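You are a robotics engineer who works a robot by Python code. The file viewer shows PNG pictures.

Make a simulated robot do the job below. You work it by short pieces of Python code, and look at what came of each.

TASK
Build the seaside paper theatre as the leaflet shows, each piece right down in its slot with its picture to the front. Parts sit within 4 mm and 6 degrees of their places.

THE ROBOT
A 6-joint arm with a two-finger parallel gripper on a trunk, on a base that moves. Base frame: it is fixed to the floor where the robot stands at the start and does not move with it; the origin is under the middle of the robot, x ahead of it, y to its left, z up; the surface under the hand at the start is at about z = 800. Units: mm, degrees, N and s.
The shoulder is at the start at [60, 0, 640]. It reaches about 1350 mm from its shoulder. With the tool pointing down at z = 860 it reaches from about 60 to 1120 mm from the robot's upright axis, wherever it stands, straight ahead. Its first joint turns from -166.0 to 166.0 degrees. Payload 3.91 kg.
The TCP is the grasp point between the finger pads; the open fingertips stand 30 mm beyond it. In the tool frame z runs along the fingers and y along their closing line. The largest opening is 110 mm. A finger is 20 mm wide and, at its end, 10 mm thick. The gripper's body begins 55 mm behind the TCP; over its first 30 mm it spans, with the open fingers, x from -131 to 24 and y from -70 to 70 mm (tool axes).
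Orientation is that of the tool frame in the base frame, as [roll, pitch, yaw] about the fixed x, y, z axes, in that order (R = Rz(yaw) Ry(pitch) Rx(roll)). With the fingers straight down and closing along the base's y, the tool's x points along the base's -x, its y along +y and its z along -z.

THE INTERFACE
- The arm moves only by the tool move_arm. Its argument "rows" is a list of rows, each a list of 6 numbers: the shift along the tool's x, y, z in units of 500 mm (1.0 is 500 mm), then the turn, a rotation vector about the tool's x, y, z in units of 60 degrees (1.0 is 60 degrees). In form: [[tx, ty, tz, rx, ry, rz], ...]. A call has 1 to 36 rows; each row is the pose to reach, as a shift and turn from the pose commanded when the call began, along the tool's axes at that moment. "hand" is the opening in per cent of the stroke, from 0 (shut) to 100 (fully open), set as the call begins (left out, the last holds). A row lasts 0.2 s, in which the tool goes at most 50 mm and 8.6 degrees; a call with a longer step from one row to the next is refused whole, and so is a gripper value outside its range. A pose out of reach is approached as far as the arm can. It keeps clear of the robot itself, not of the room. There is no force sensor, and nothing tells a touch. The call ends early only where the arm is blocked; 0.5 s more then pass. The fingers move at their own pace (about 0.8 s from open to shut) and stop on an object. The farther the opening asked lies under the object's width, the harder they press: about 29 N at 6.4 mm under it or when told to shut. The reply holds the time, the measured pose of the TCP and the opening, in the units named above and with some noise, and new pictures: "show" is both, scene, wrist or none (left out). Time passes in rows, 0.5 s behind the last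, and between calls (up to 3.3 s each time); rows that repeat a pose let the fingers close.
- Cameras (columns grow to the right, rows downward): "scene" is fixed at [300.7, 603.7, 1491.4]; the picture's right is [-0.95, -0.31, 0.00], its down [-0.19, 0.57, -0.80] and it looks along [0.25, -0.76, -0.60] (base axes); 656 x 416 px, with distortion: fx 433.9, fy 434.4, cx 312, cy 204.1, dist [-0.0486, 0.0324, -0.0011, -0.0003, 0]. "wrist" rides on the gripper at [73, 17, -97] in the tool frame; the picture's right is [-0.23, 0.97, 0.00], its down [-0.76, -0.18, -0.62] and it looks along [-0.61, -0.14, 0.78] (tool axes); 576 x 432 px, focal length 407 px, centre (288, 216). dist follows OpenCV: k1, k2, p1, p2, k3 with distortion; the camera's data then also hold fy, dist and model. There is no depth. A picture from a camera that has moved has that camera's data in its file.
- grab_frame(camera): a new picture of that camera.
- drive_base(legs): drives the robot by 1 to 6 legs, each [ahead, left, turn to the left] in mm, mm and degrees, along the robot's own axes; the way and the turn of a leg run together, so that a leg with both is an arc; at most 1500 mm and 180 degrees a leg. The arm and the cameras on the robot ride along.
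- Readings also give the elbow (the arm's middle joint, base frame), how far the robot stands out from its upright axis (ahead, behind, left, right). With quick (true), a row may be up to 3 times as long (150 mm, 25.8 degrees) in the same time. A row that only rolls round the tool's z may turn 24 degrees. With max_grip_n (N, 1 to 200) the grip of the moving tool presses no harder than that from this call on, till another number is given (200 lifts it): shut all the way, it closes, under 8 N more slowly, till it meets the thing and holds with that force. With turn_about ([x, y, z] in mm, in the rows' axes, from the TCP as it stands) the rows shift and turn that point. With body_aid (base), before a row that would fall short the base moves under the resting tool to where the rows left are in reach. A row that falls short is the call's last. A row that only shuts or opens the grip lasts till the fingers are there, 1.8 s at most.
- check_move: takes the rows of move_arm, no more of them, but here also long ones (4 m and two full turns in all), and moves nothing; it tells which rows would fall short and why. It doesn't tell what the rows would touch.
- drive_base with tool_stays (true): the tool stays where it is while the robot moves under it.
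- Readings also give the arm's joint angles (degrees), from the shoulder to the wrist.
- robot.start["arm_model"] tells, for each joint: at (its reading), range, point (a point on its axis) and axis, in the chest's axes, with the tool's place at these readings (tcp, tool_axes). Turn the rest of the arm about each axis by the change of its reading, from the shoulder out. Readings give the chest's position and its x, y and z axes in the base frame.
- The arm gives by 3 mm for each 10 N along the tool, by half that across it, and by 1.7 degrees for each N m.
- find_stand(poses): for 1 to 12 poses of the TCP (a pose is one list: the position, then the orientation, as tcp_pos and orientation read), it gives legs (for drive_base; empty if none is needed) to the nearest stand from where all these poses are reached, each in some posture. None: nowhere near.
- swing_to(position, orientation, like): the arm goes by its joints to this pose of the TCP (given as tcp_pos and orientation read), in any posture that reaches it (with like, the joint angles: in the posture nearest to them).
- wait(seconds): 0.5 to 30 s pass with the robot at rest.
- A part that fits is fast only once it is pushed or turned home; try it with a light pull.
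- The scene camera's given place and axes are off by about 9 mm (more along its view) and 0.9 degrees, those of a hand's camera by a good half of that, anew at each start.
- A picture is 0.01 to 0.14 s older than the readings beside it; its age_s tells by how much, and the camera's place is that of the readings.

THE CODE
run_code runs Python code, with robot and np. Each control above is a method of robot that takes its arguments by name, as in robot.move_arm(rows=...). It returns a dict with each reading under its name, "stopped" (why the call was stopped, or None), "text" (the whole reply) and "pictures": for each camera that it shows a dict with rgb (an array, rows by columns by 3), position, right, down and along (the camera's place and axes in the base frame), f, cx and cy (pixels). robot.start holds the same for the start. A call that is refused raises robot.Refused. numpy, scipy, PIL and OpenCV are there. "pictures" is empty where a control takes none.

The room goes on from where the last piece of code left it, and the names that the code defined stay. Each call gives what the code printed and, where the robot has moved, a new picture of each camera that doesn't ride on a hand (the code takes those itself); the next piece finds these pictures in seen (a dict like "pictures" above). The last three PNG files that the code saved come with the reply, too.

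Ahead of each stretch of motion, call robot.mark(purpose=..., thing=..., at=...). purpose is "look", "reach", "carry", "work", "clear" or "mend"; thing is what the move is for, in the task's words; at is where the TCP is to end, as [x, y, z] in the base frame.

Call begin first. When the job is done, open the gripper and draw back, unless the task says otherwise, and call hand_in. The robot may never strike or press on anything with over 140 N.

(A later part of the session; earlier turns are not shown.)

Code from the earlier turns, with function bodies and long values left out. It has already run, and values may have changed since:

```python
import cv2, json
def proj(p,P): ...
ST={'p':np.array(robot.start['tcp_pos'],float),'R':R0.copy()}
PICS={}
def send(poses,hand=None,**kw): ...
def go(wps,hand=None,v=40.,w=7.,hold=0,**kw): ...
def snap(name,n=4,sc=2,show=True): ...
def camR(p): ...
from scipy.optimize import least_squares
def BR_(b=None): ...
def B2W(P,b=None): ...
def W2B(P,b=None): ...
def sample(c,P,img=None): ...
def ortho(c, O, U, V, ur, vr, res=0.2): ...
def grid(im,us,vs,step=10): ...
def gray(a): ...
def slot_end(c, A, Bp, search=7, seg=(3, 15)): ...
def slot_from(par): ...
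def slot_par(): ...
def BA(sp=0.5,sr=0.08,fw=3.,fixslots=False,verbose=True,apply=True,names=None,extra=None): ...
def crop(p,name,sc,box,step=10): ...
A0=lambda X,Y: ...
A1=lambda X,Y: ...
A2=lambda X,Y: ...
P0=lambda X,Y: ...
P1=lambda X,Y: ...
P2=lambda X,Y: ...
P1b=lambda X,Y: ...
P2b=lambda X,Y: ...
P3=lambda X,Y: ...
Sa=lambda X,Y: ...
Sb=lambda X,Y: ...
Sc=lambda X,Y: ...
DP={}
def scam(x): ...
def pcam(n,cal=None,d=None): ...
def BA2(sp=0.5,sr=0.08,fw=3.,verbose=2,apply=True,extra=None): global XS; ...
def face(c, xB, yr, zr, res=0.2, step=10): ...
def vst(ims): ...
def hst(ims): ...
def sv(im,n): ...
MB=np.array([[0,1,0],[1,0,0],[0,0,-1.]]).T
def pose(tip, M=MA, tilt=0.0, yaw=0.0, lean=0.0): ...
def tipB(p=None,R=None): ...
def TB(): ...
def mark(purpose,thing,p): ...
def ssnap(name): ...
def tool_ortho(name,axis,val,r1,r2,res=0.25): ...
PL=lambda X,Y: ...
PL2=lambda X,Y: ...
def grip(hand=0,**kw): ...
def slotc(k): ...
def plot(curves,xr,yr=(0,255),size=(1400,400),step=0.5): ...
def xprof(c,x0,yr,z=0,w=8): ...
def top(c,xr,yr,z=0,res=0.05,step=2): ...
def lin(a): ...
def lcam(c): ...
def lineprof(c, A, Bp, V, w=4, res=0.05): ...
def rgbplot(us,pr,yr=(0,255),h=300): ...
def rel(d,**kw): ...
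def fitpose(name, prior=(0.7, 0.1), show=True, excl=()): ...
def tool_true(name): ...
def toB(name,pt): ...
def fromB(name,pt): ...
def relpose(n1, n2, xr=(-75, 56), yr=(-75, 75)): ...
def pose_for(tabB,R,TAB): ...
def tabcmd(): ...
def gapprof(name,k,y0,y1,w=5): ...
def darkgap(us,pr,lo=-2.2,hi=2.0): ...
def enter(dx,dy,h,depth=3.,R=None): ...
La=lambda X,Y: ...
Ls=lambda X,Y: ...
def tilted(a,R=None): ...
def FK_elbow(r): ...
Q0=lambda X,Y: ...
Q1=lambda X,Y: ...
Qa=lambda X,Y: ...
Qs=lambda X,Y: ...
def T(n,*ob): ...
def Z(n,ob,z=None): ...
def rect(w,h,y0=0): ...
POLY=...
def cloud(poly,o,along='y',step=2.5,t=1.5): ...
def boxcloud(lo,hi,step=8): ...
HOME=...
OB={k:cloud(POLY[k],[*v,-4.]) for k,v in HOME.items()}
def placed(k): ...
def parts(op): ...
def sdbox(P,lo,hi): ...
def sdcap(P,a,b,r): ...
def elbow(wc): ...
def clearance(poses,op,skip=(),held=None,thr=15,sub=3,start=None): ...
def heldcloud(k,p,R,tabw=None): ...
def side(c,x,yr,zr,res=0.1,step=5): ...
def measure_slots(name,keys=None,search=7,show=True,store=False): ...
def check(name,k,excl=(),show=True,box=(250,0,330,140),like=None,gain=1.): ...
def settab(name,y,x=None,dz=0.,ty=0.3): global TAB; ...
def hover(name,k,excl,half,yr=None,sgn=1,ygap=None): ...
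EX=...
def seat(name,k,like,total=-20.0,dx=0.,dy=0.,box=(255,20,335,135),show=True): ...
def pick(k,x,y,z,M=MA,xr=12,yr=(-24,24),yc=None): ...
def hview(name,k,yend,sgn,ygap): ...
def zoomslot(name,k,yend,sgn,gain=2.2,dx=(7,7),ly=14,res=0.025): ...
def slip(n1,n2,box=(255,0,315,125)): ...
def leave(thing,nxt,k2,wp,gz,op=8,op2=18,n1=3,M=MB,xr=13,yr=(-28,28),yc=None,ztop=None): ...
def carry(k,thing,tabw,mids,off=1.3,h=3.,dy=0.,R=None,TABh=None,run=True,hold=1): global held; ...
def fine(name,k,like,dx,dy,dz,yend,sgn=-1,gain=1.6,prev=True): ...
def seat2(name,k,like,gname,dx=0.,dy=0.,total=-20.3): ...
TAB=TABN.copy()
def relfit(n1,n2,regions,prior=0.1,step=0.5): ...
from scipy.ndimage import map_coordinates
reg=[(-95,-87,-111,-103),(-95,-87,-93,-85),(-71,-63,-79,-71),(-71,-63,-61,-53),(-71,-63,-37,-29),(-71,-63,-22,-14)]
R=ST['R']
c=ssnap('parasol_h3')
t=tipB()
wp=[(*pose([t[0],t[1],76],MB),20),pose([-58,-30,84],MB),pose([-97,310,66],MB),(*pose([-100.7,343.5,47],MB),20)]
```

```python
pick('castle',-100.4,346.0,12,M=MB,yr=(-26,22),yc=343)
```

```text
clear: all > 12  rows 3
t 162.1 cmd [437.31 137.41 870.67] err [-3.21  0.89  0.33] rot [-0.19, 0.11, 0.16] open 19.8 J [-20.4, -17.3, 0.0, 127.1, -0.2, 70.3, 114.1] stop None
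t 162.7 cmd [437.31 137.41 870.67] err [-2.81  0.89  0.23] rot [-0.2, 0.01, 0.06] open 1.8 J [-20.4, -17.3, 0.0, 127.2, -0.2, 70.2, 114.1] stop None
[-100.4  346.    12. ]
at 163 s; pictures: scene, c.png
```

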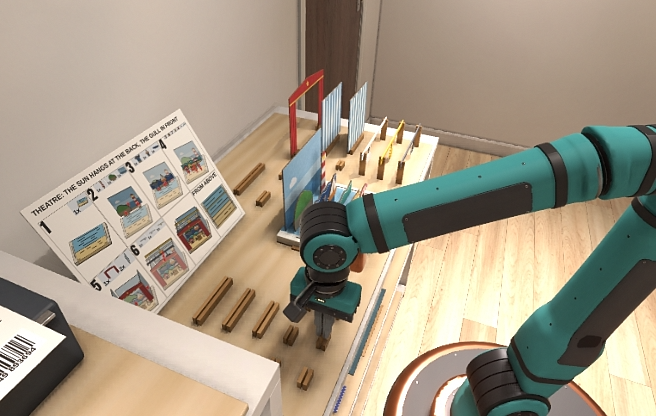

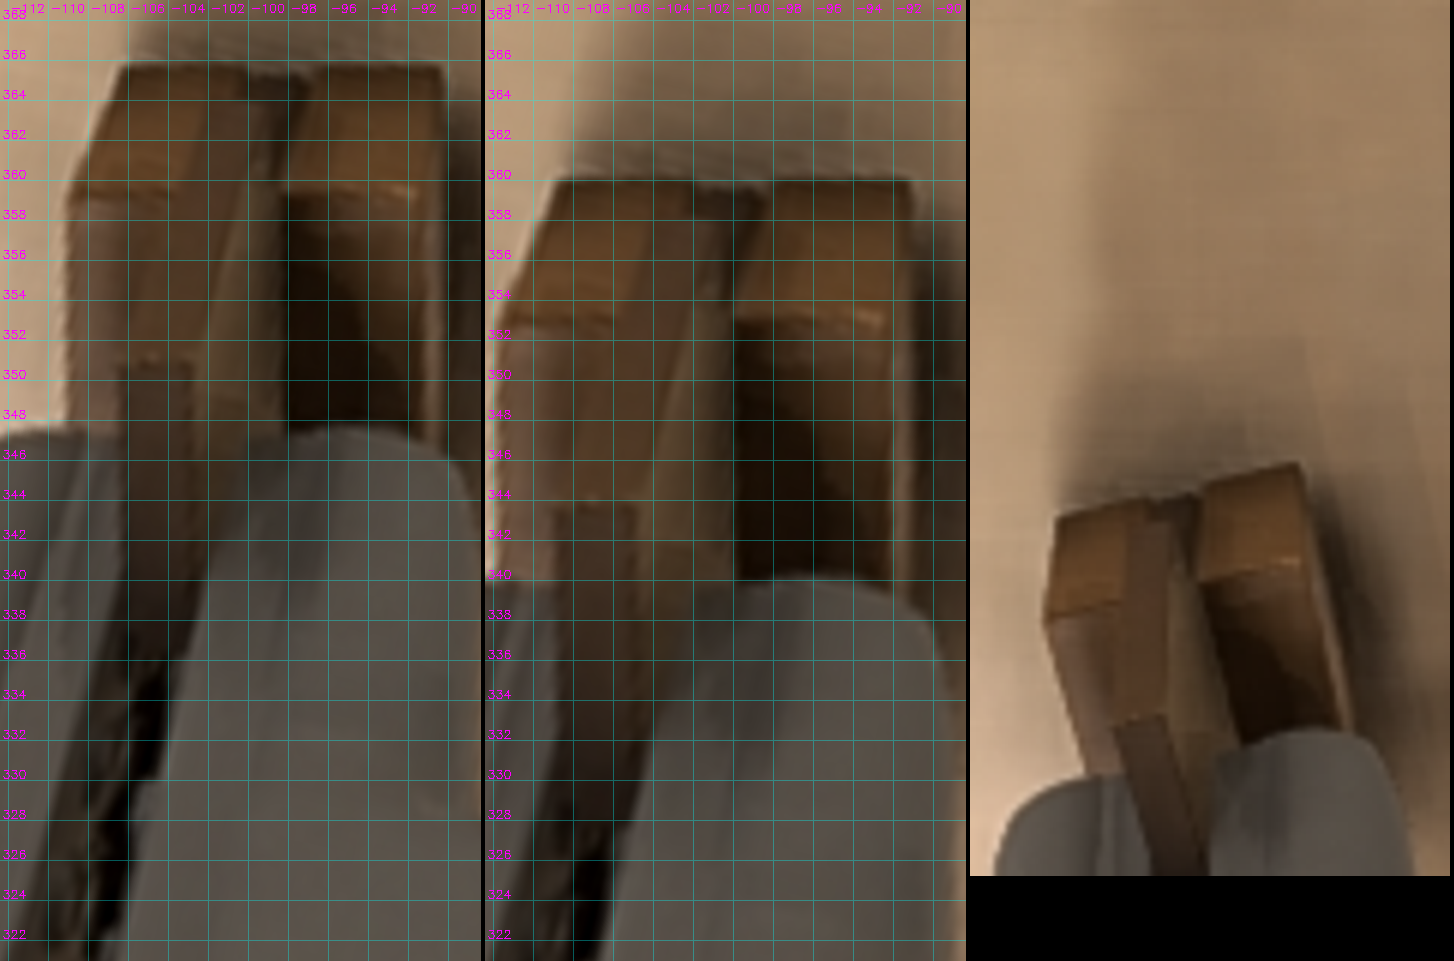

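```python
settab('castle_g',343.7); TABC=TAB.copy(); TABN=TAB+[16.1,0,0]
HOME['castle']=(-100.4,343.7); OB['castle']=cloud(POLY['castle'],[*HOME['castle'],-4.])
carry('castle','castle',32,[(-80,328,20,25),(-73,12,18)],off=-0.7,h=3.,dy=0.)
check('castle_h','castle',EX,show=False)
TAB=TABN.copy()
hview('castle_h','castle',0.6,-1,(-14,-6))
sv(zoomslot('castle_h','castle',0.6,-1,gain=1.5,dx=(6,5)),'a.png')
```

```text
TAB [-2.3   0.3  63.39]
  clear: base/held 3@17, hutY/tip+ 12@17, parasol/tip+ 13@16, parasol/fing+ 13@17  rows 17
t 166.4 cmd [ 445.7  -223.66  895.06] err [-3.1  -0.54  1.24] rot [-0.29, 0.12, 0.16] open 1.7 J [30.2, -13.5, 0.0, 121.5, -0.2, 72.0, 63.5] stop None
fit failed matmul: Input operand 1 has a mismatch in its core dimension 0, with gufunc signature (n?,k),(k,m?)->(n?,m?) (size 3 is different from 0)
Traceback (most recent call last):
  File "code107", line 5, in <module>
    check('castle_h','castle',EX,show=False)
    ~~~~~^^^^^^^^^^^^^^^^^^^^^^^^^^^^^^^^^^^
  File "code61", line 11, in check
    fitpose(name,excl=tuple(excl)+(k,),prior=(2,0.2))
    ~~~~~~~^^^^^^^^^^^^^^^^^^^^^^^^^^^^^^^^^^^^^^^^^^
  File "code25", line 10, in fitpose
    P=B2W(np.array([SL[o[1]][o[2]] for o in ob])); uv=np.array([o[3:5] for o in ob])
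  File "code10", line 4, in B2W
    def B2W(P,b=None): b=b or BASE; return np.array(P,float)@BR_(b).T+b['o']
                                           ~~~~~~~~~~~~~~~~~^~~~~~~~~
ValueError: matmul: Input operand 1 has a mismatch in its core dimension 0, with gufunc signature (n?,k),(k,m?)->(n?,m?) (size 3 is different from 0)
at 166 s; pictures: scene
```

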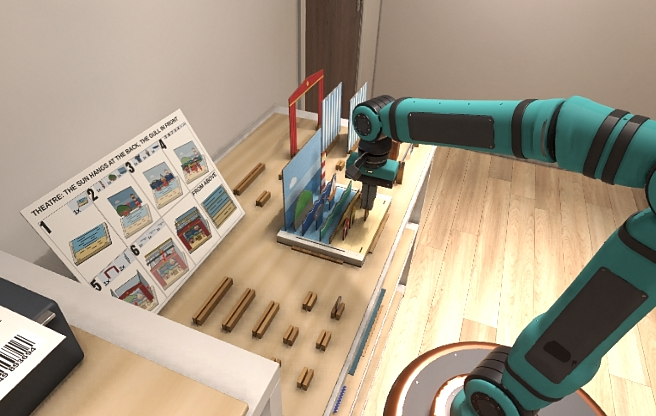

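```python
DP['castle_h']=np.zeros(6); TAB=TABN.copy()
def zview(name,k,yend,bands,sgn=-1,gain=1.5,ymax=80,dx=(6,5)):
    c=pcam(name); s=slotc(k); cur=[]
    for y0,y1 in bands:
        us,pr=lineprof(lcam(c),B2W([s[0],y0,0]),B2W([s[0],y1,0]),BR_()[:,0],5); cur.append((us,pr[:,0]))
    sv(hst([zoomslot(name,k,yend,sgn,gain=gain,dx=dx),vst([crop(name,None,2,(100,0,576,200)),plot(cur,(-5,5),(0,ymax),(950,400),0.5)])]),'c.png')
    cp=W2B(c['position']); t=toB(name,TAB); print('cam',cp,'tab',t,'pred corner on z=0',cp[:2]+(t[:2]-cp[:2])*cp[2]/(cp[2]-t[2]),'slot',s)
zview('castle_h','castle',0.6,[(-0.2,0.3),(-2,-1.4),(-5,-3.5),(-11,-8)])
```

```text
cam [-50.28  61.36 172.82] tab [-68.02   0.05   3.  ] pred corner on z=0 [-68.34  -1.03] slot [-67.32 -16.05   0.  ]
at 166 s; pictures: c.png
```

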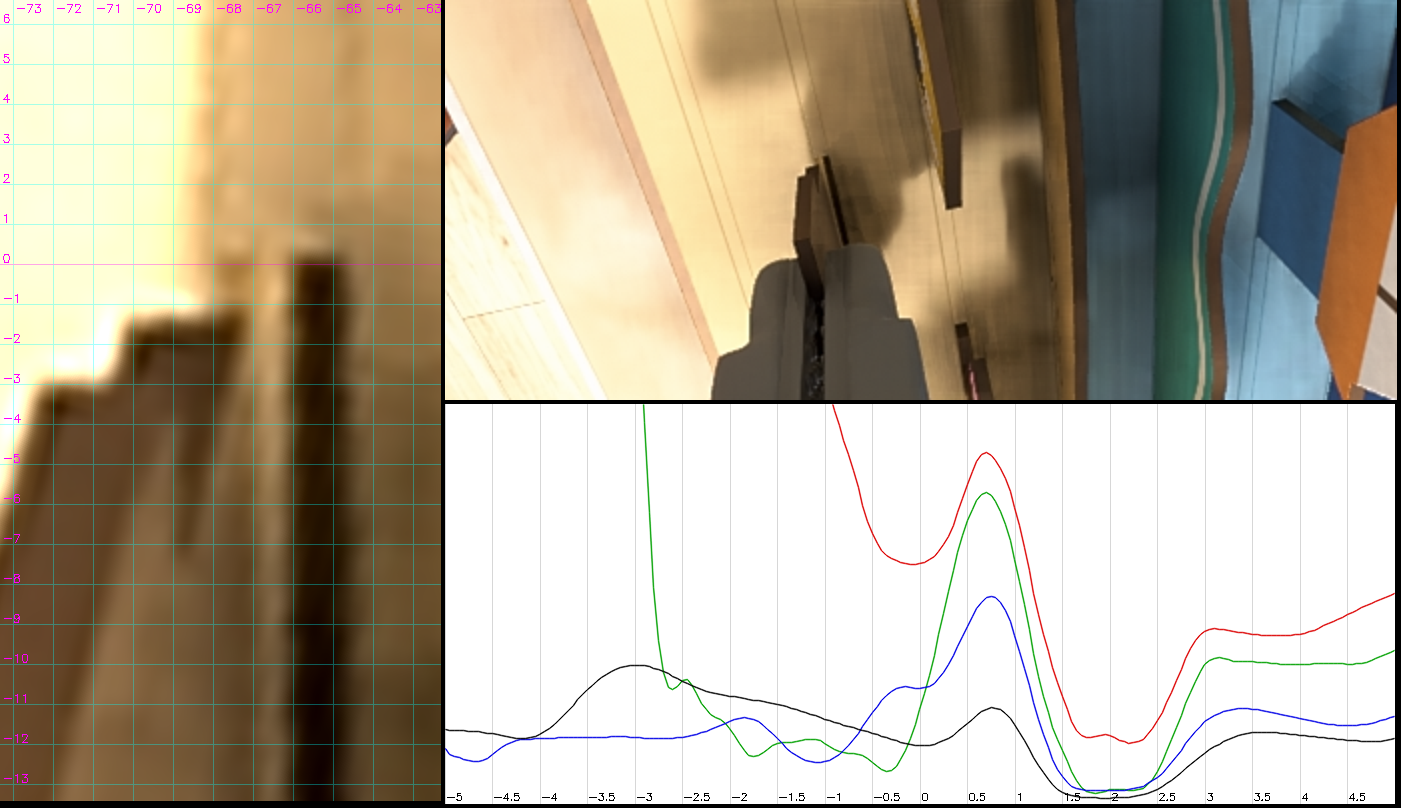

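```python
t=tabcmd(); R=ST['R']; d=np.array([2.0,-0.25,-1.5])
send([pose_for(t+d*[0.7,0.7,0.5],R,TAB),pose_for(t+d,R,TAB)])
snap('castle_h2',n=5,show=False); DP['castle_h2']=np.zeros(6)
zview('castle_h2','castle',0.6,[(-0.2,0.3),(-2,-1.4),(-5,-3.5),(-11,-8)])
```

```text
t 167.0 cmd [ 447.68 -224.04  893.56] err [-3.58  0.44  1.44] rot [-0.29, 0.22, 0.16] open 1.7 J [30.1, -13.3, 0.0, 121.4, -0.2, 71.9, 63.5] stop None
cam [-48.28  61.11 171.32] tab [-66.02  -0.2    1.5 ] pred corner on z=0 [-66.18  -0.74] slot [-67.32 -16.05   0.  ]
at 167 s; pictures: scene, c.png
```

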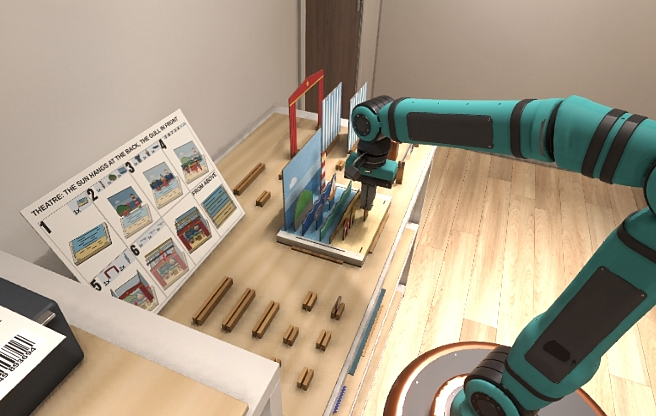

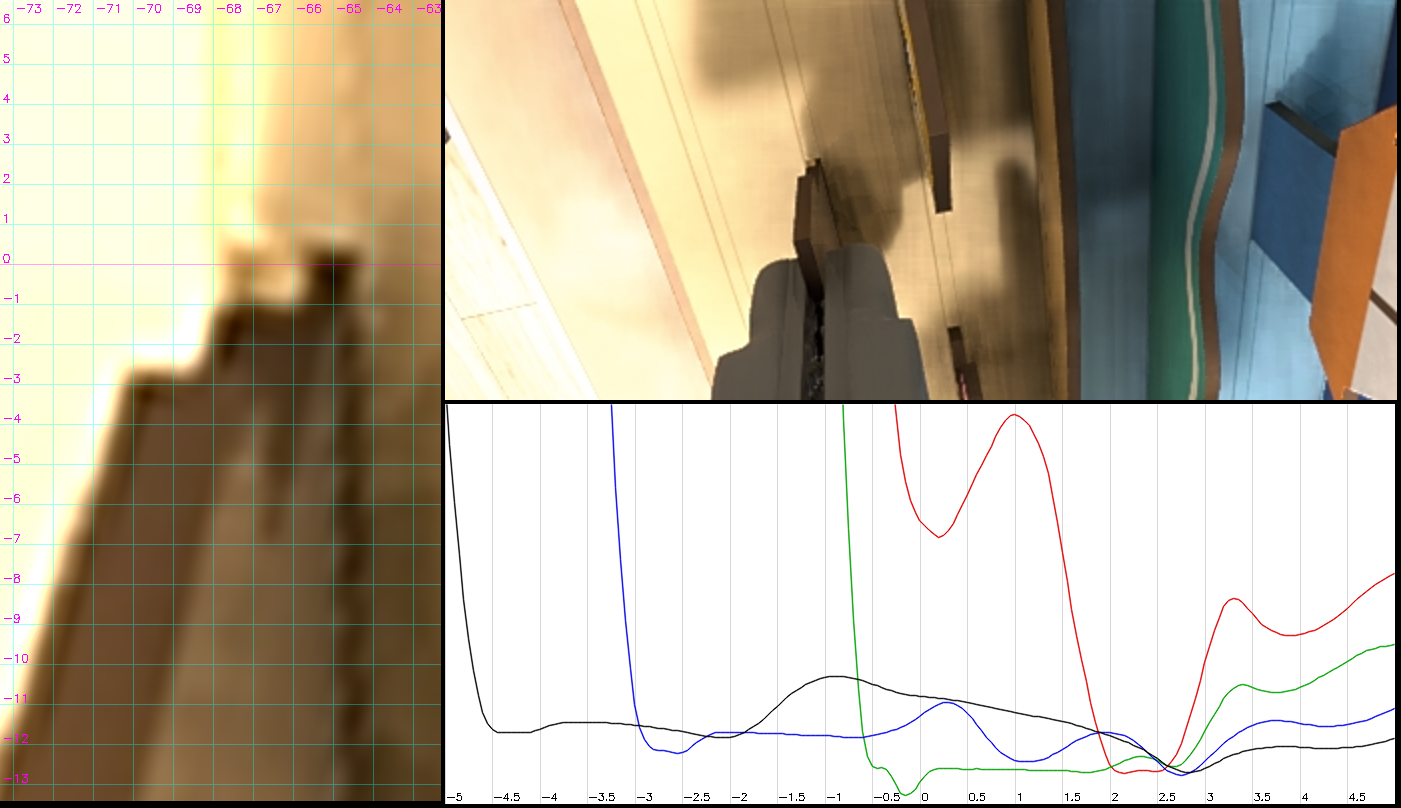

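```python
t=tabcmd(); R=ST['R']
send([pose_for([t[0]+0.2,t[1],z],R,TAB) for z in (0.8,-0.3,-1.8,-3.8)])
snap('castle_h3',n=5,show=False); DP['castle_h3']=np.zeros(6)
zview('castle_h3','castle',0.6,[(-0.2,0.3),(-2,-1.4),(-5,-3.5),(-11,-8)])
```

```text
t 168.2 cmd [ 447.88 -224.06  888.26] err [-2.08  0.16  4.14] rot [-0.29, 0.12, 0.16] open 1.7 J [30.1, -13.1, 0.0, 121.5, -0.2, 71.6, 63.6] stop None
cam [-48.08  61.11 166.02] tab [-65.82  -0.2   -3.8 ] pred corner on z=0 [-65.43   1.17] slot [-67.32 -16.05   0.  ]
at 168 s; pictures: scene, c.png
```

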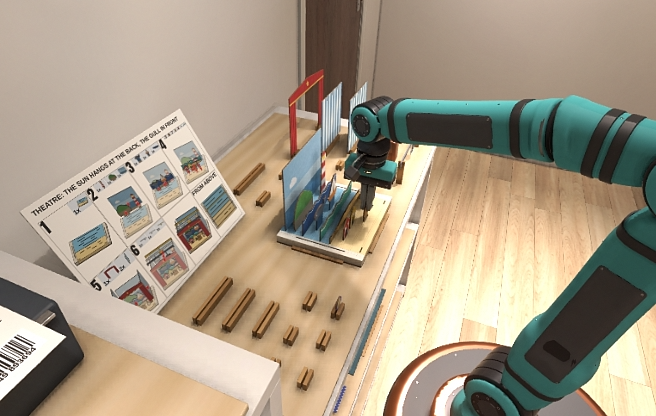

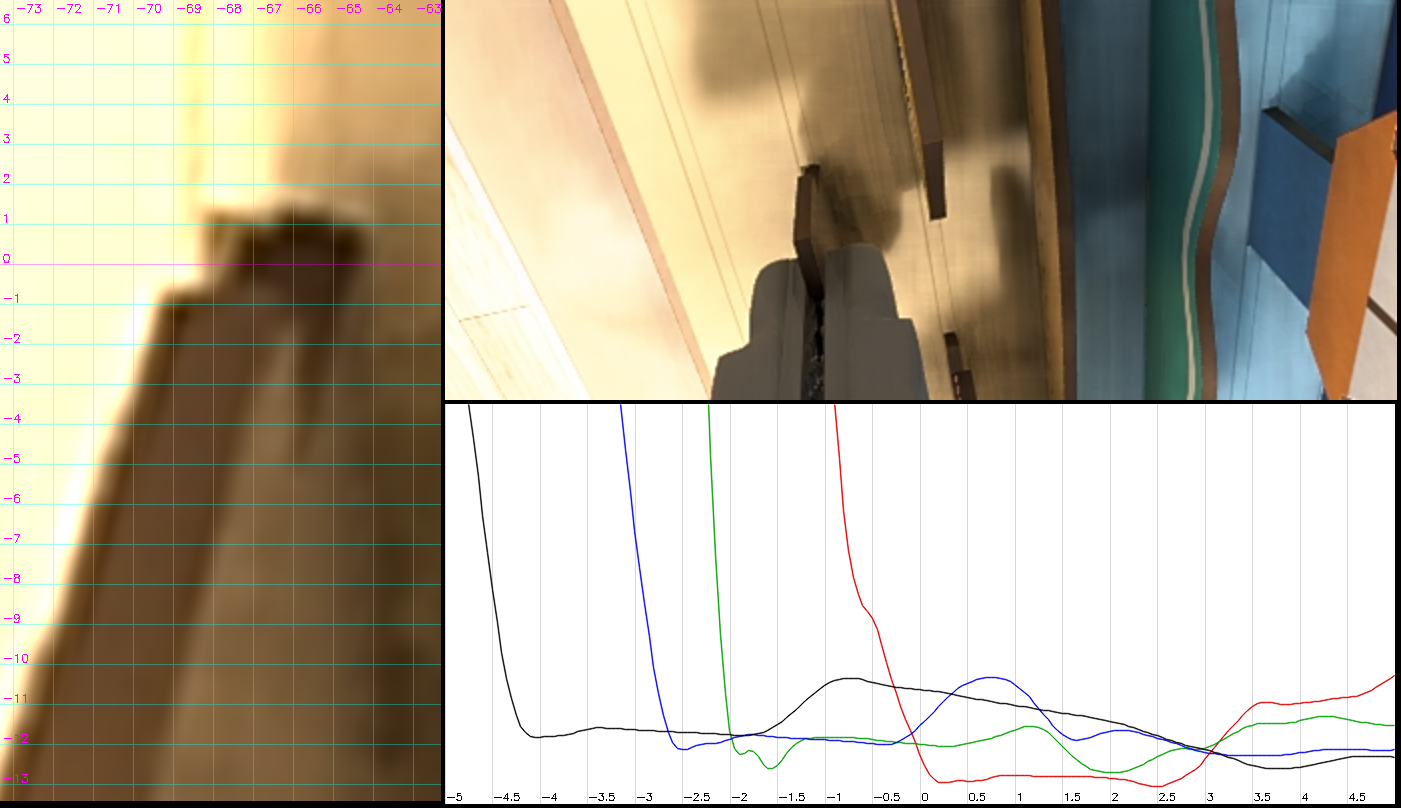

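```python
t=tabcmd(); R=ST['R']; s=slotc('castle')
mark('mend','castle',pose_for([t[0]-0.85,t[1],-17.5],R,TAB)[0])
send([pose_for([t[0]+dx,t[1]-0.1,z],R,TAB) for dx,z in ((0,-2.2),(-0.4,-1.7),(-0.9,-1.8),(-1.3,-2.0),(-1.1,-3.0),(-0.85,-4.5))])
snap('castle_h4',n=5,show=False); DP['castle_h4']=np.zeros(6)
zview('castle_h4','castle',0.6,[(-0.2,0.3),(-2,-1.4),(-5,-3.5),(-11,-8)])
```

```text
t 169.6 cmd [ 447.02 -224.1   887.56] err [-2.52  1.    5.94] rot [-0.41, -0.07, 0.16] open 1.7 J [30.0, -13.3, 0.0, 121.6, -0.3, 71.4, 63.7] stop None
cam [-48.93  61.01 165.32] tab [-66.67  -0.3   -4.5 ] pred corner on z=0 [-66.2    1.33] slot [-67.32 -16.05   0.  ]
at 170 s; pictures: scene, c.png
```

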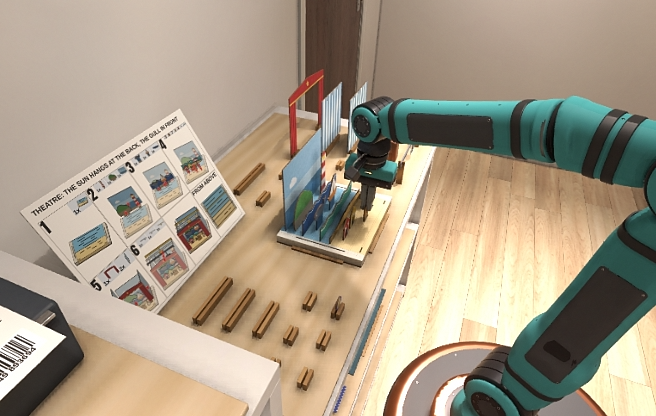

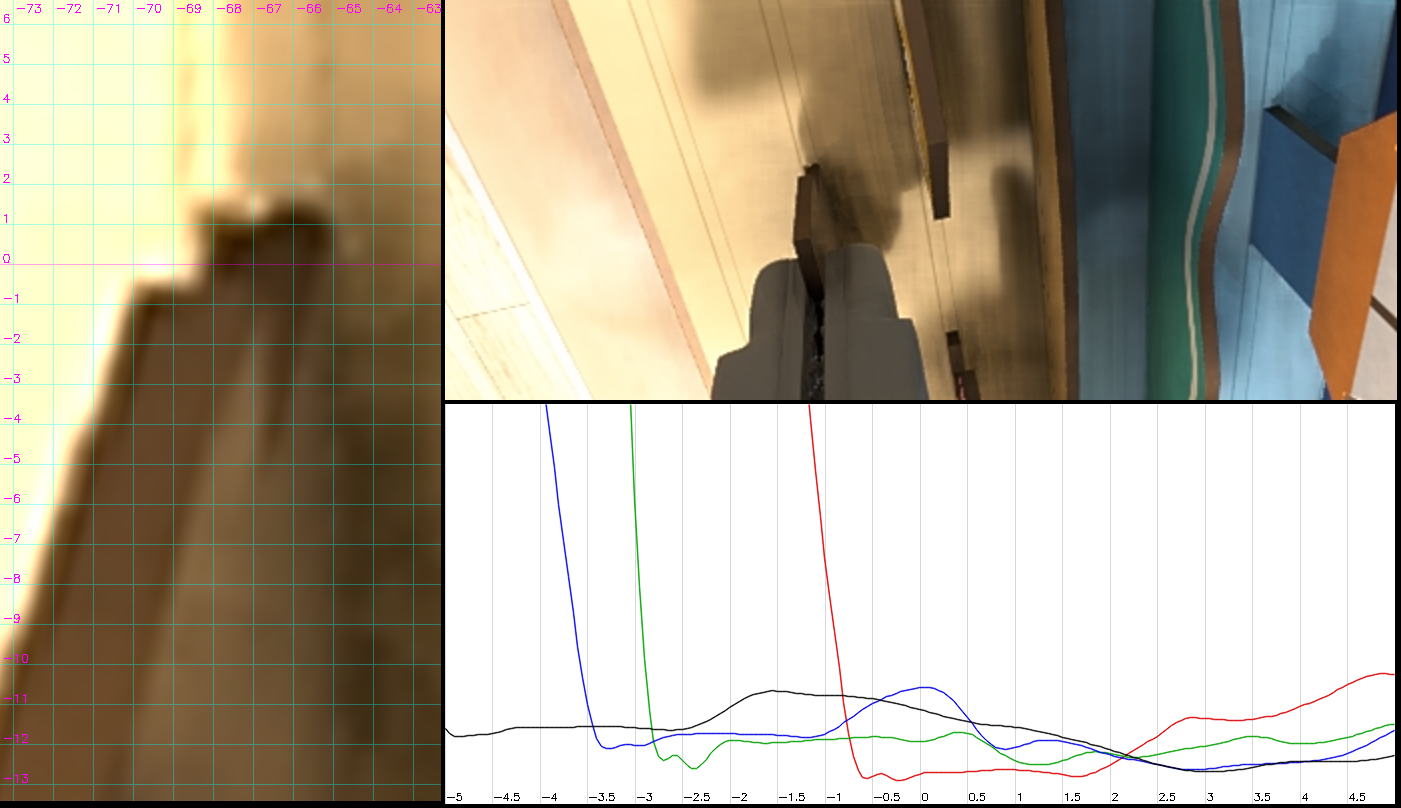

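```python
t=tabcmd(); R=ST['R']
send([pose_for([t[0]+dx,t[1],z],R,TAB) for dx,z in ((0,-1.5),(-0.3,0.6),(-0.45,0.3),(-0.45,-0.8),(-0.5,-2.0),(-0.4,-4.0))])
snap('castle_h5',n=5,show=False); DP['castle_h5']=np.zeros(6)
zview('castle_h5','castle',0.6,[(-0.2,0.3),(-2,-1.4),(-5,-3.5),(-11,-8)])
```

```text
t 171.5 cmd [ 446.62 -224.07  888.06] err [-2.82  0.07  1.64] rot [-0.1, 0.01, 0.16] open 1.7 J [30.3, -13.2, 0.0, 121.9, -0.1, 71.1, 63.4] stop None
cam [-49.33  61.01 165.82] tab [-67.07  -0.3   -4.  ] pred corner on z=0 [-66.65   1.15] slot [-67.32 -16.05   0.  ]
at 171 s; pictures: scene, c.png
```

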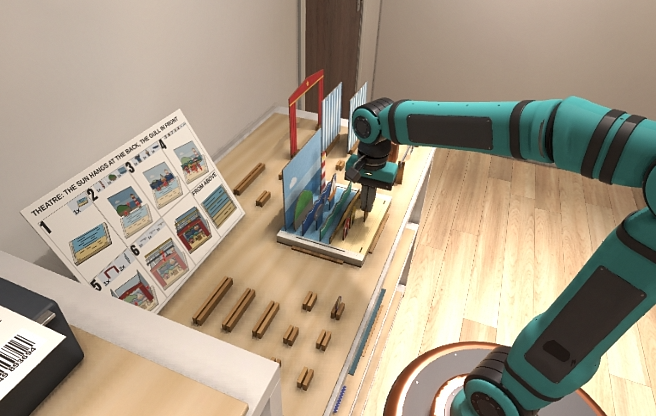

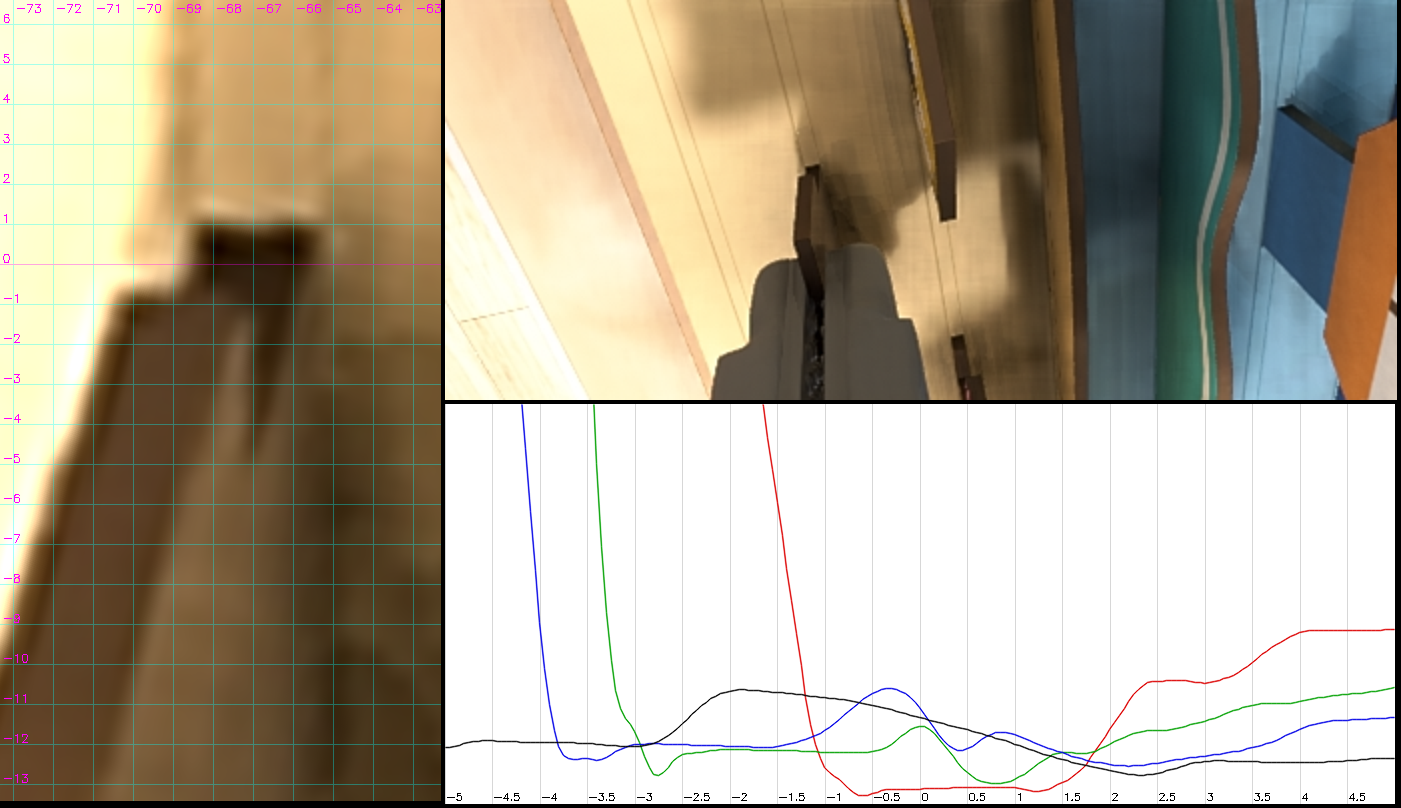

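```python
t=tabcmd(); mark('carry','castle',pose_for([t[0],t[1],-17.5],ST['R'],TAB)[0]); rel([0,0,-21.0-t[2]],v=7)
snap('castle_h6',n=5,show=False); DP['castle_h6']=np.zeros(6); c=ssnap('castle_h6')
sv(hst([slip('castle_h','castle_h6',(255,20,325,145))*1.5,crop(c,None,7,(300,150,410,257))]),'a.png')
print(tipB())
```

```text
t 172.5 cmd [ 446.62 -224.07  871.06] err [-1.52  0.17  3.84] rot [-0.17, 0.41, 0.06] open 1.7 J [30.1, -12.6, 0.0, 123.0, -0.4, 69.8, 63.7] stop None
[-67.37 -14.1   12.39]
at 173 s; pictures: scene, a.png
```

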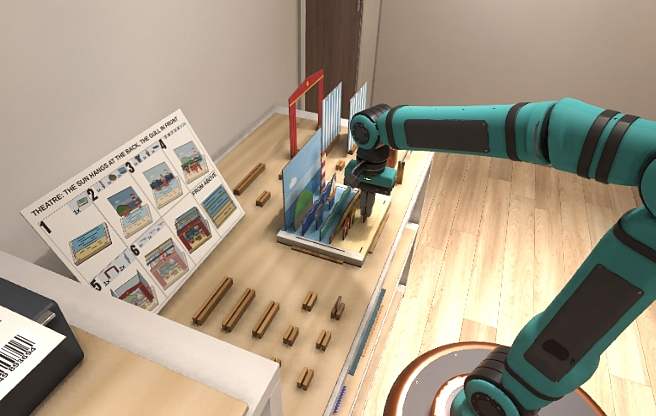

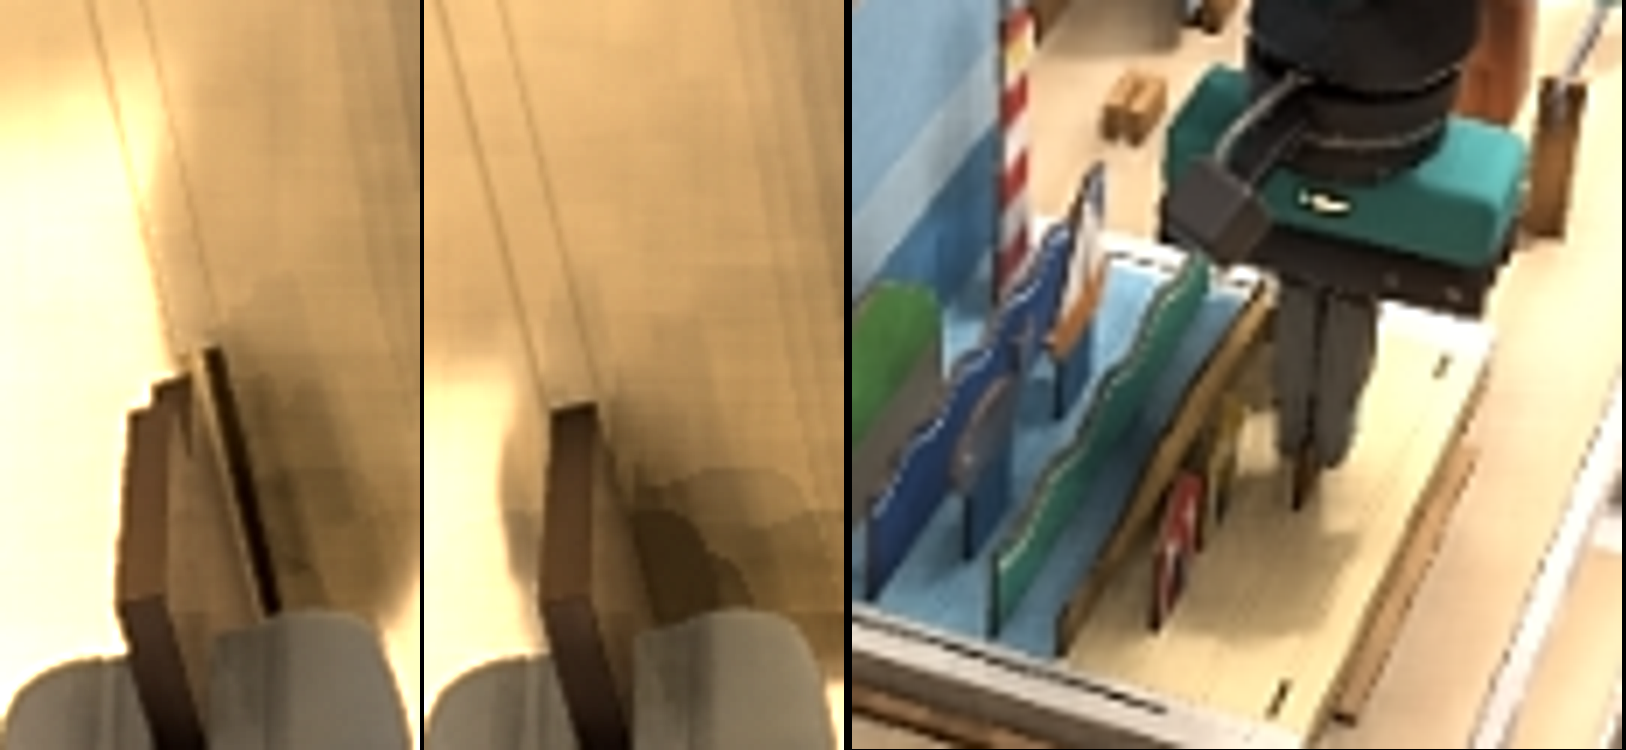

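```python
placed('castle'); EX.append('castle')
t=tipB()
wp=[(*pose([t[0],t[1],48],MB),18),pose([-74,12,54],MB),pose([-98,238,50],MB),(*pose([-100.4,268.5,36],MB),18)]
leave('castle','ball','ball',wp,4,op=8,op2=18,n1=3,M=MB,yr=(-24,24),ztop=12)
```

```text
clear: castle/tip+ 2@3, castle/fing+ 3@1, castle/fing- 3@1, castle/tip- 3@2, hutY/fing+ 5@1, parasol/fing+ 5@1, hutY/tip+ 8@1, parasol/tip+ 9@2  rows 3
  clear: hutY/tip+ 7@1  rows 9
every row is in reach
t 173.2 cmd [ 446.62 -224.07  871.06] err [-1.42  0.87  1.54] rot [0.11, 0.09, -0.04] open 9.7 J [30.2, -12.6, 0.0, 123.3, 0.0, 69.3, 63.5] stop None
t 174.4 cmd [ 445.12 -215.95  908.51] err [-1.02  0.35  0.89] rot [0.1, -0.01, -0.04] open 9.7 J [29.5, -14.1, 0.0, 120.6, 0.0, 73.4, 64.2] stop None
t 176.7 cmd [432.22  60.08 894.67] err [-2.82  0.62 -0.57] rot [0.0, 0.0, -0.04] open 19.8 J [-9.5, -20.7, 0.0, 127.1, -0.1, 73.6, 103.3] stop None
[-100.4  268.5   36. ]
at 177 s; pictures: scene, c.png
```

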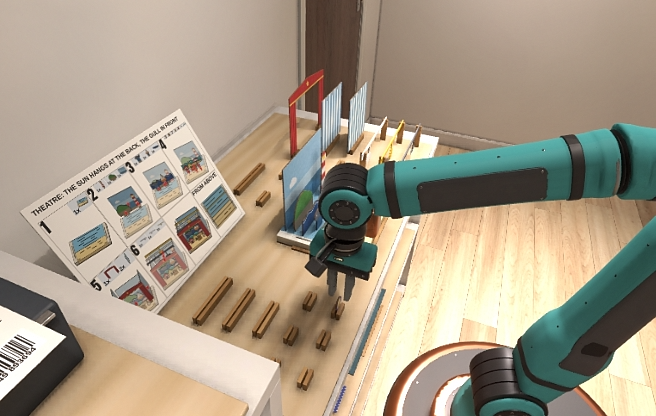

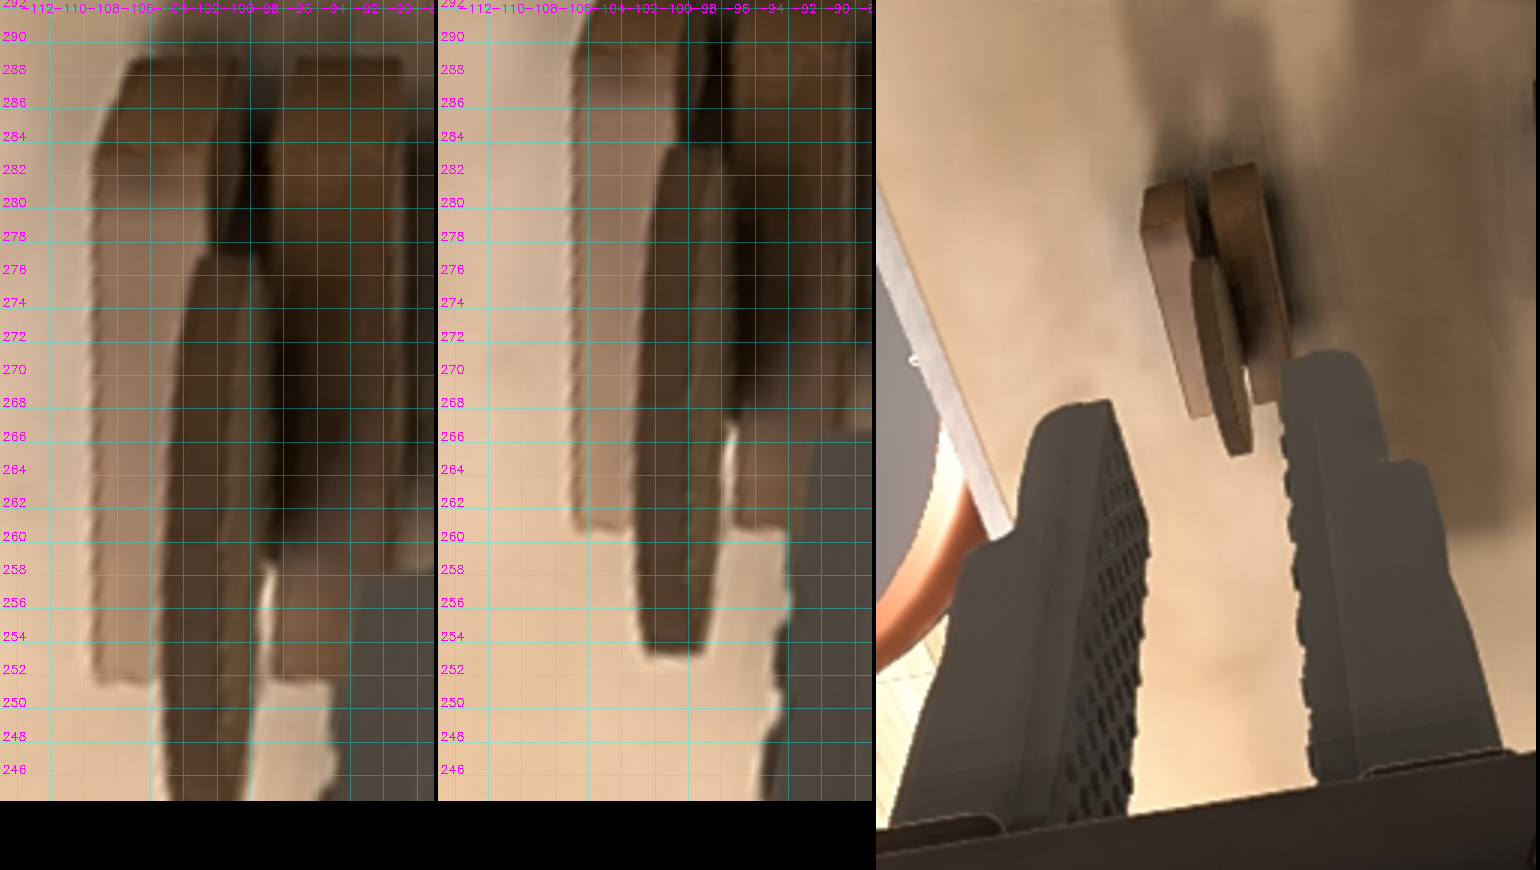

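```python
pick('ball',-98.6,268.0,4,M=MB,yr=(-22,18),yc=268)
c=pcam('ball_g'); im,us,vs=ortho(c,B2W([0,0,TB()+0.8]),BR_()[:,0],BR_()[:,1],(-108,-92),(287,262),0.03)
sv(grid(255*(im/255*2.5)**0.8,us,vs,1),'a.png'); print(W2B(c['position']))
```

```text
clear: all > 12  rows 3
t 177.8 cmd [433.98  59.46 862.67] err [-3.08  0.44  1.83] rot [0.11, 0.09, -0.04] open 19.8 J [-9.3, -19.5, 0.0, 129.6, 0.0, 69.9, 103.0] stop None
t 178.4 cmd [433.98  59.46 862.67] err [-3.38  1.24  0.03] rot [0.13, 0.39, 0.06] open 1.8 J [-9.3, -19.4, 0.0, 129.6, 0.1, 70.2, 103.0] stop None
[-98.6 268.    4. ]
[-80.56 343.11 140.43]
at 178 s; pictures: scene, c.png, a.png
```

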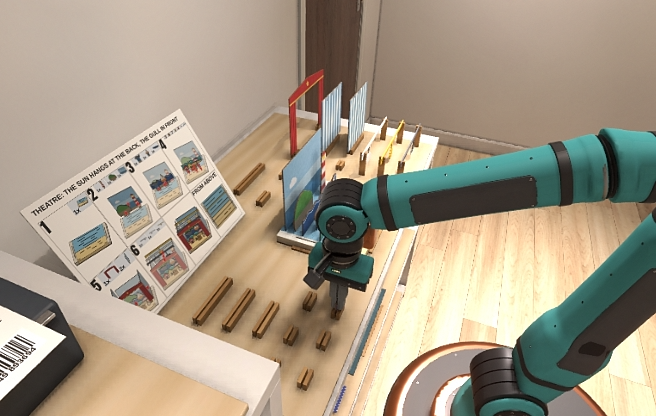

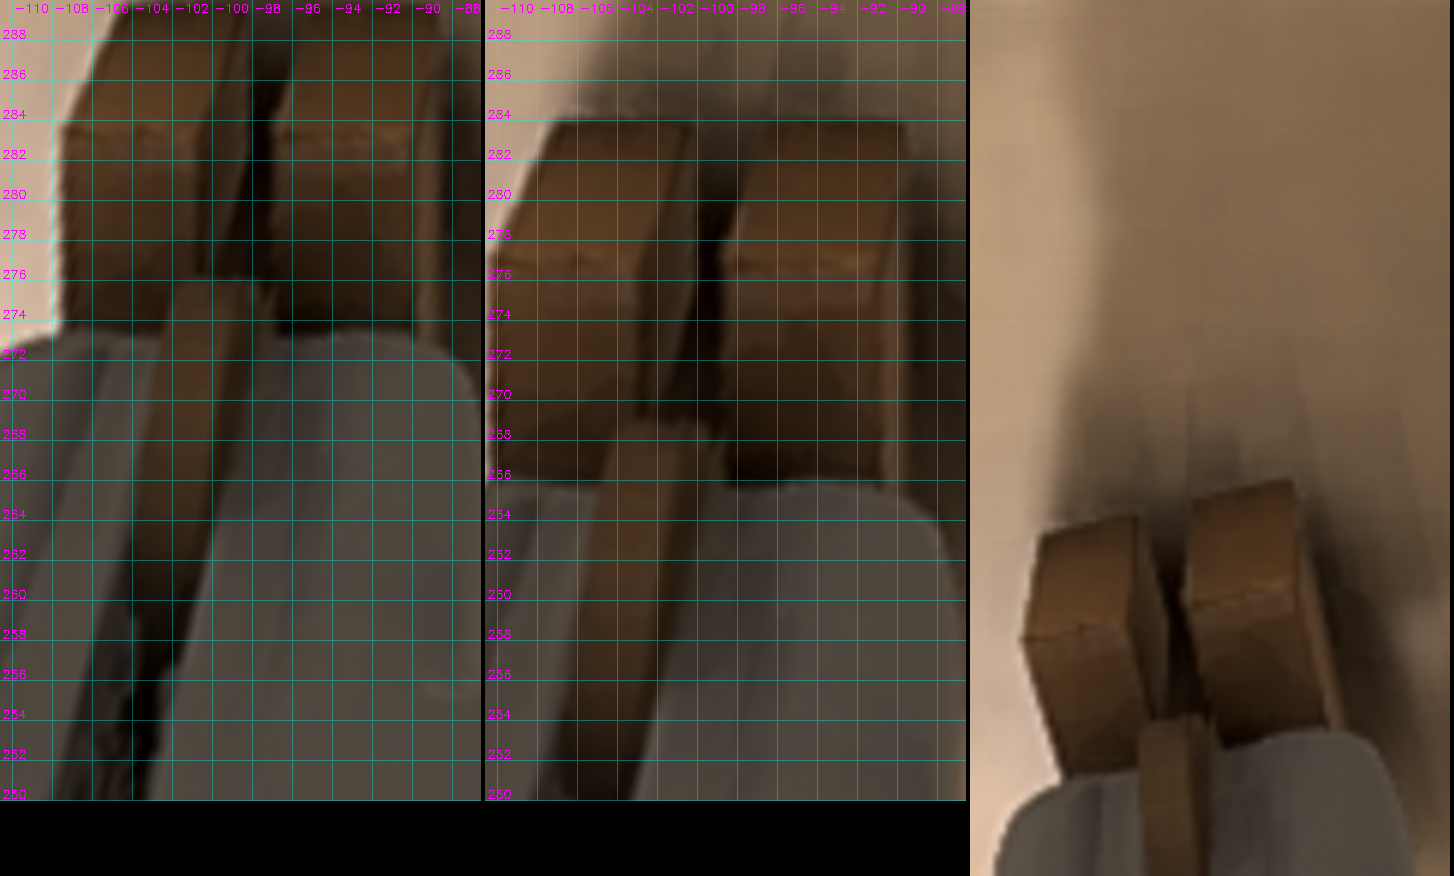

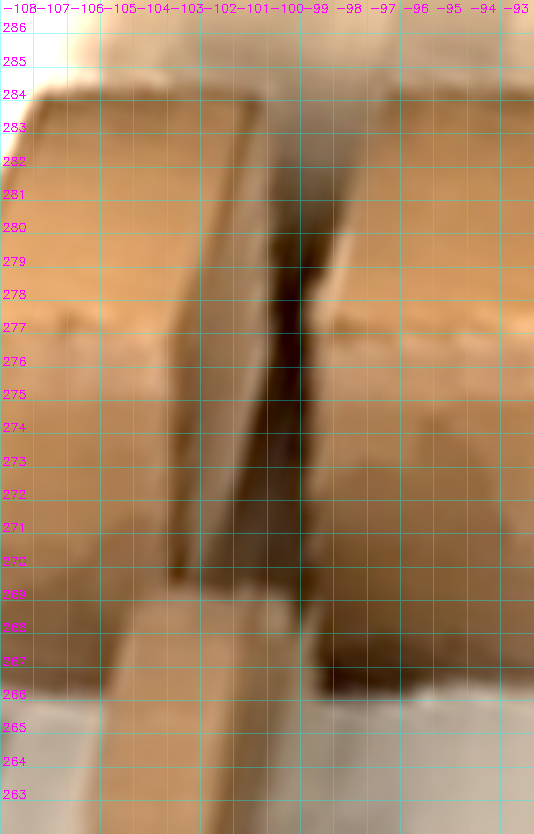

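```python
settab('ball_g',268.2); TABC=TAB.copy(); TABN=TAB+[8.5,0,0]
HOME['ball']=(-98.6,268.2); OB['ball']=cloud(POLY['ball'],[*HOME['ball'],-4.])
carry('ball','ball',17,[(-97,248,14,25),(-92,-36,16),(-80,-62,12,16)],off=0.0,h=2.5,dy=0.)
TAB=TABN.copy()
try: check('ball_h','ball',EX,show=False)
except Exception as e: DP['ball_h']=np.zeros(6); print('no fit')
zview('ball_h','ball',-56.8,[(-57.6,-57.1),(-59.5,-58.9),(-62,-60.5),(-66,-64)])
```

```text
TAB [ 0.2   0.3  55.39]
  clear: base/held 2@16, parasol/fing+ 7@15, castle/tip+ 11@11, parasol/tip+ 11@15  rows 16
t 182.1 cmd [ 442.96 -276.02  886.56] err [-1.16  0.62 -0.16] rot [0.11, 0.09, 0.06] open 1.8 J [35.9, -10.5, 0.0, 119.9, 0.0, 70.6, 57.9] stop None
fit failed matmul: Input operand 1 has a mismatch in its core dimension 0, with gufunc signature (n?,k),(k,m?)->(n?,m?) (size 3 is different from 0)
no fit
cam [-49.58   8.94 164.32] tab [-67.32 -57.47   2.5 ] pred corner on z=0 [-67.6 -58.5] slot [-67.32 -65.97   0.  ]
at 182 s; pictures: scene, c.png
```

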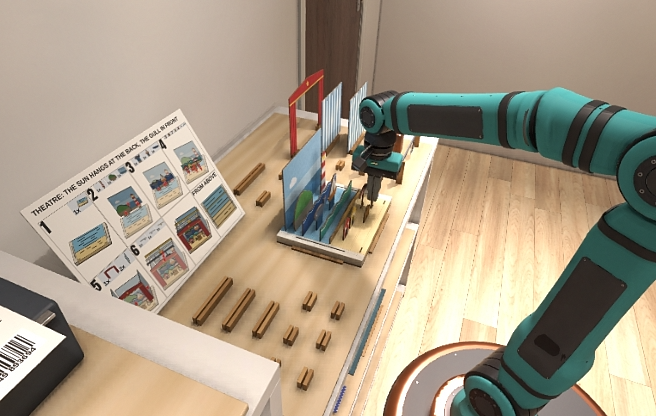

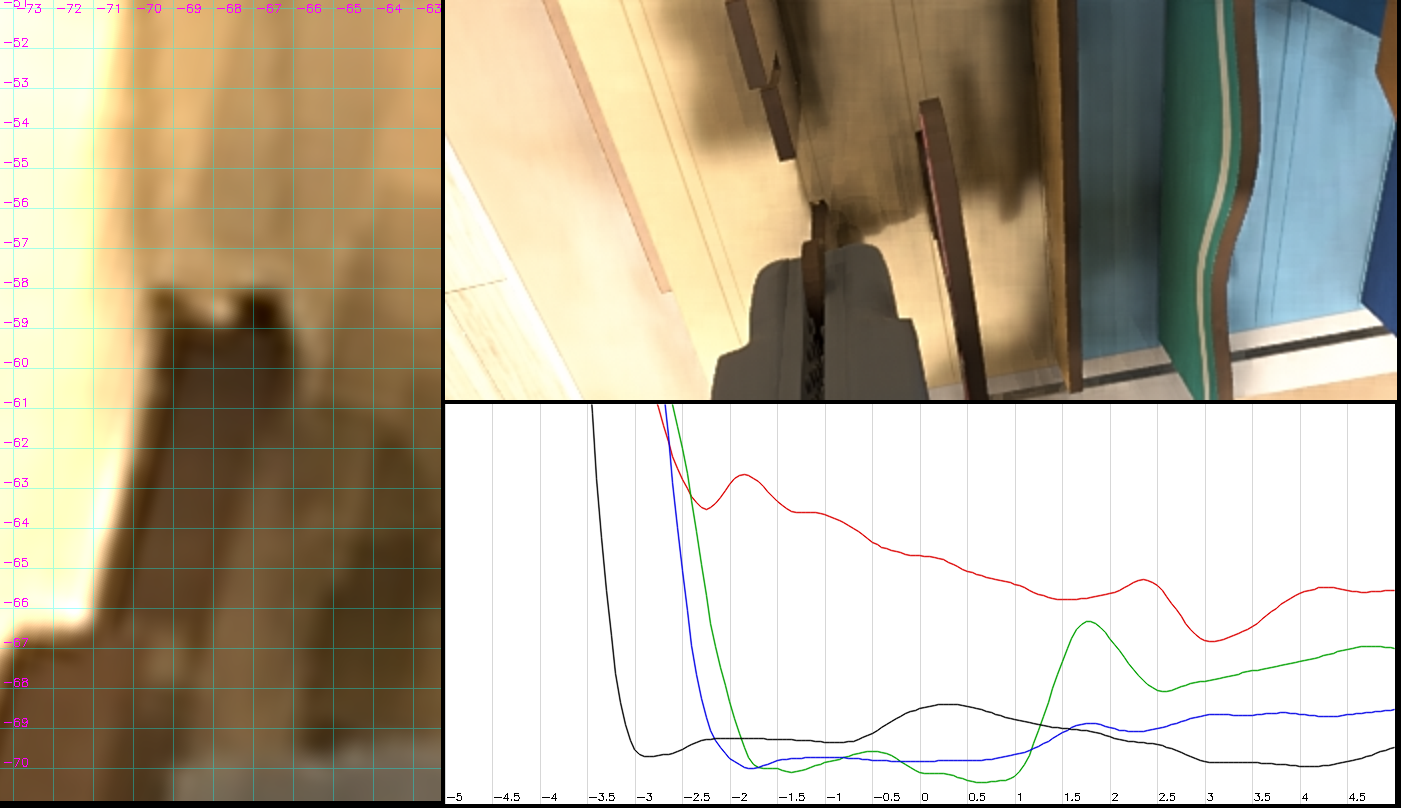

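```python
t=tabcmd(); R=ST['R']
send([pose_for([t[0]+f*-0.5,t[1]+f*-0.6,z],R,TAB) for f,z in ((0.8,2.0),(1,1.2),(1,0.2),(1,-1.2),(1,-3.4))])
snap('ball_h2',n=5,show=False); DP['ball_h2']=np.zeros(6)
zview('ball_h2','ball',-56.8,[(-57.6,-57.1),(-59.5,-58.9),(-62,-60.5),(-66,-64)])
```

```text
t 184.0 cmd [ 442.42 -276.58  880.66] err [-1.92  0.18  0.94] rot [0.1, -0.01, -0.04] open 1.8 J [36.1, -10.4, 0.0, 120.4, 0.1, 69.9, 57.6] stop None
cam [-50.08   8.34 158.42] tab [-67.82 -58.07  -3.4 ] pred corner on z=0 [-67.45 -56.68] slot [-67.32 -65.97   0.  ]
at 184 s; pictures: scene, c.png
```

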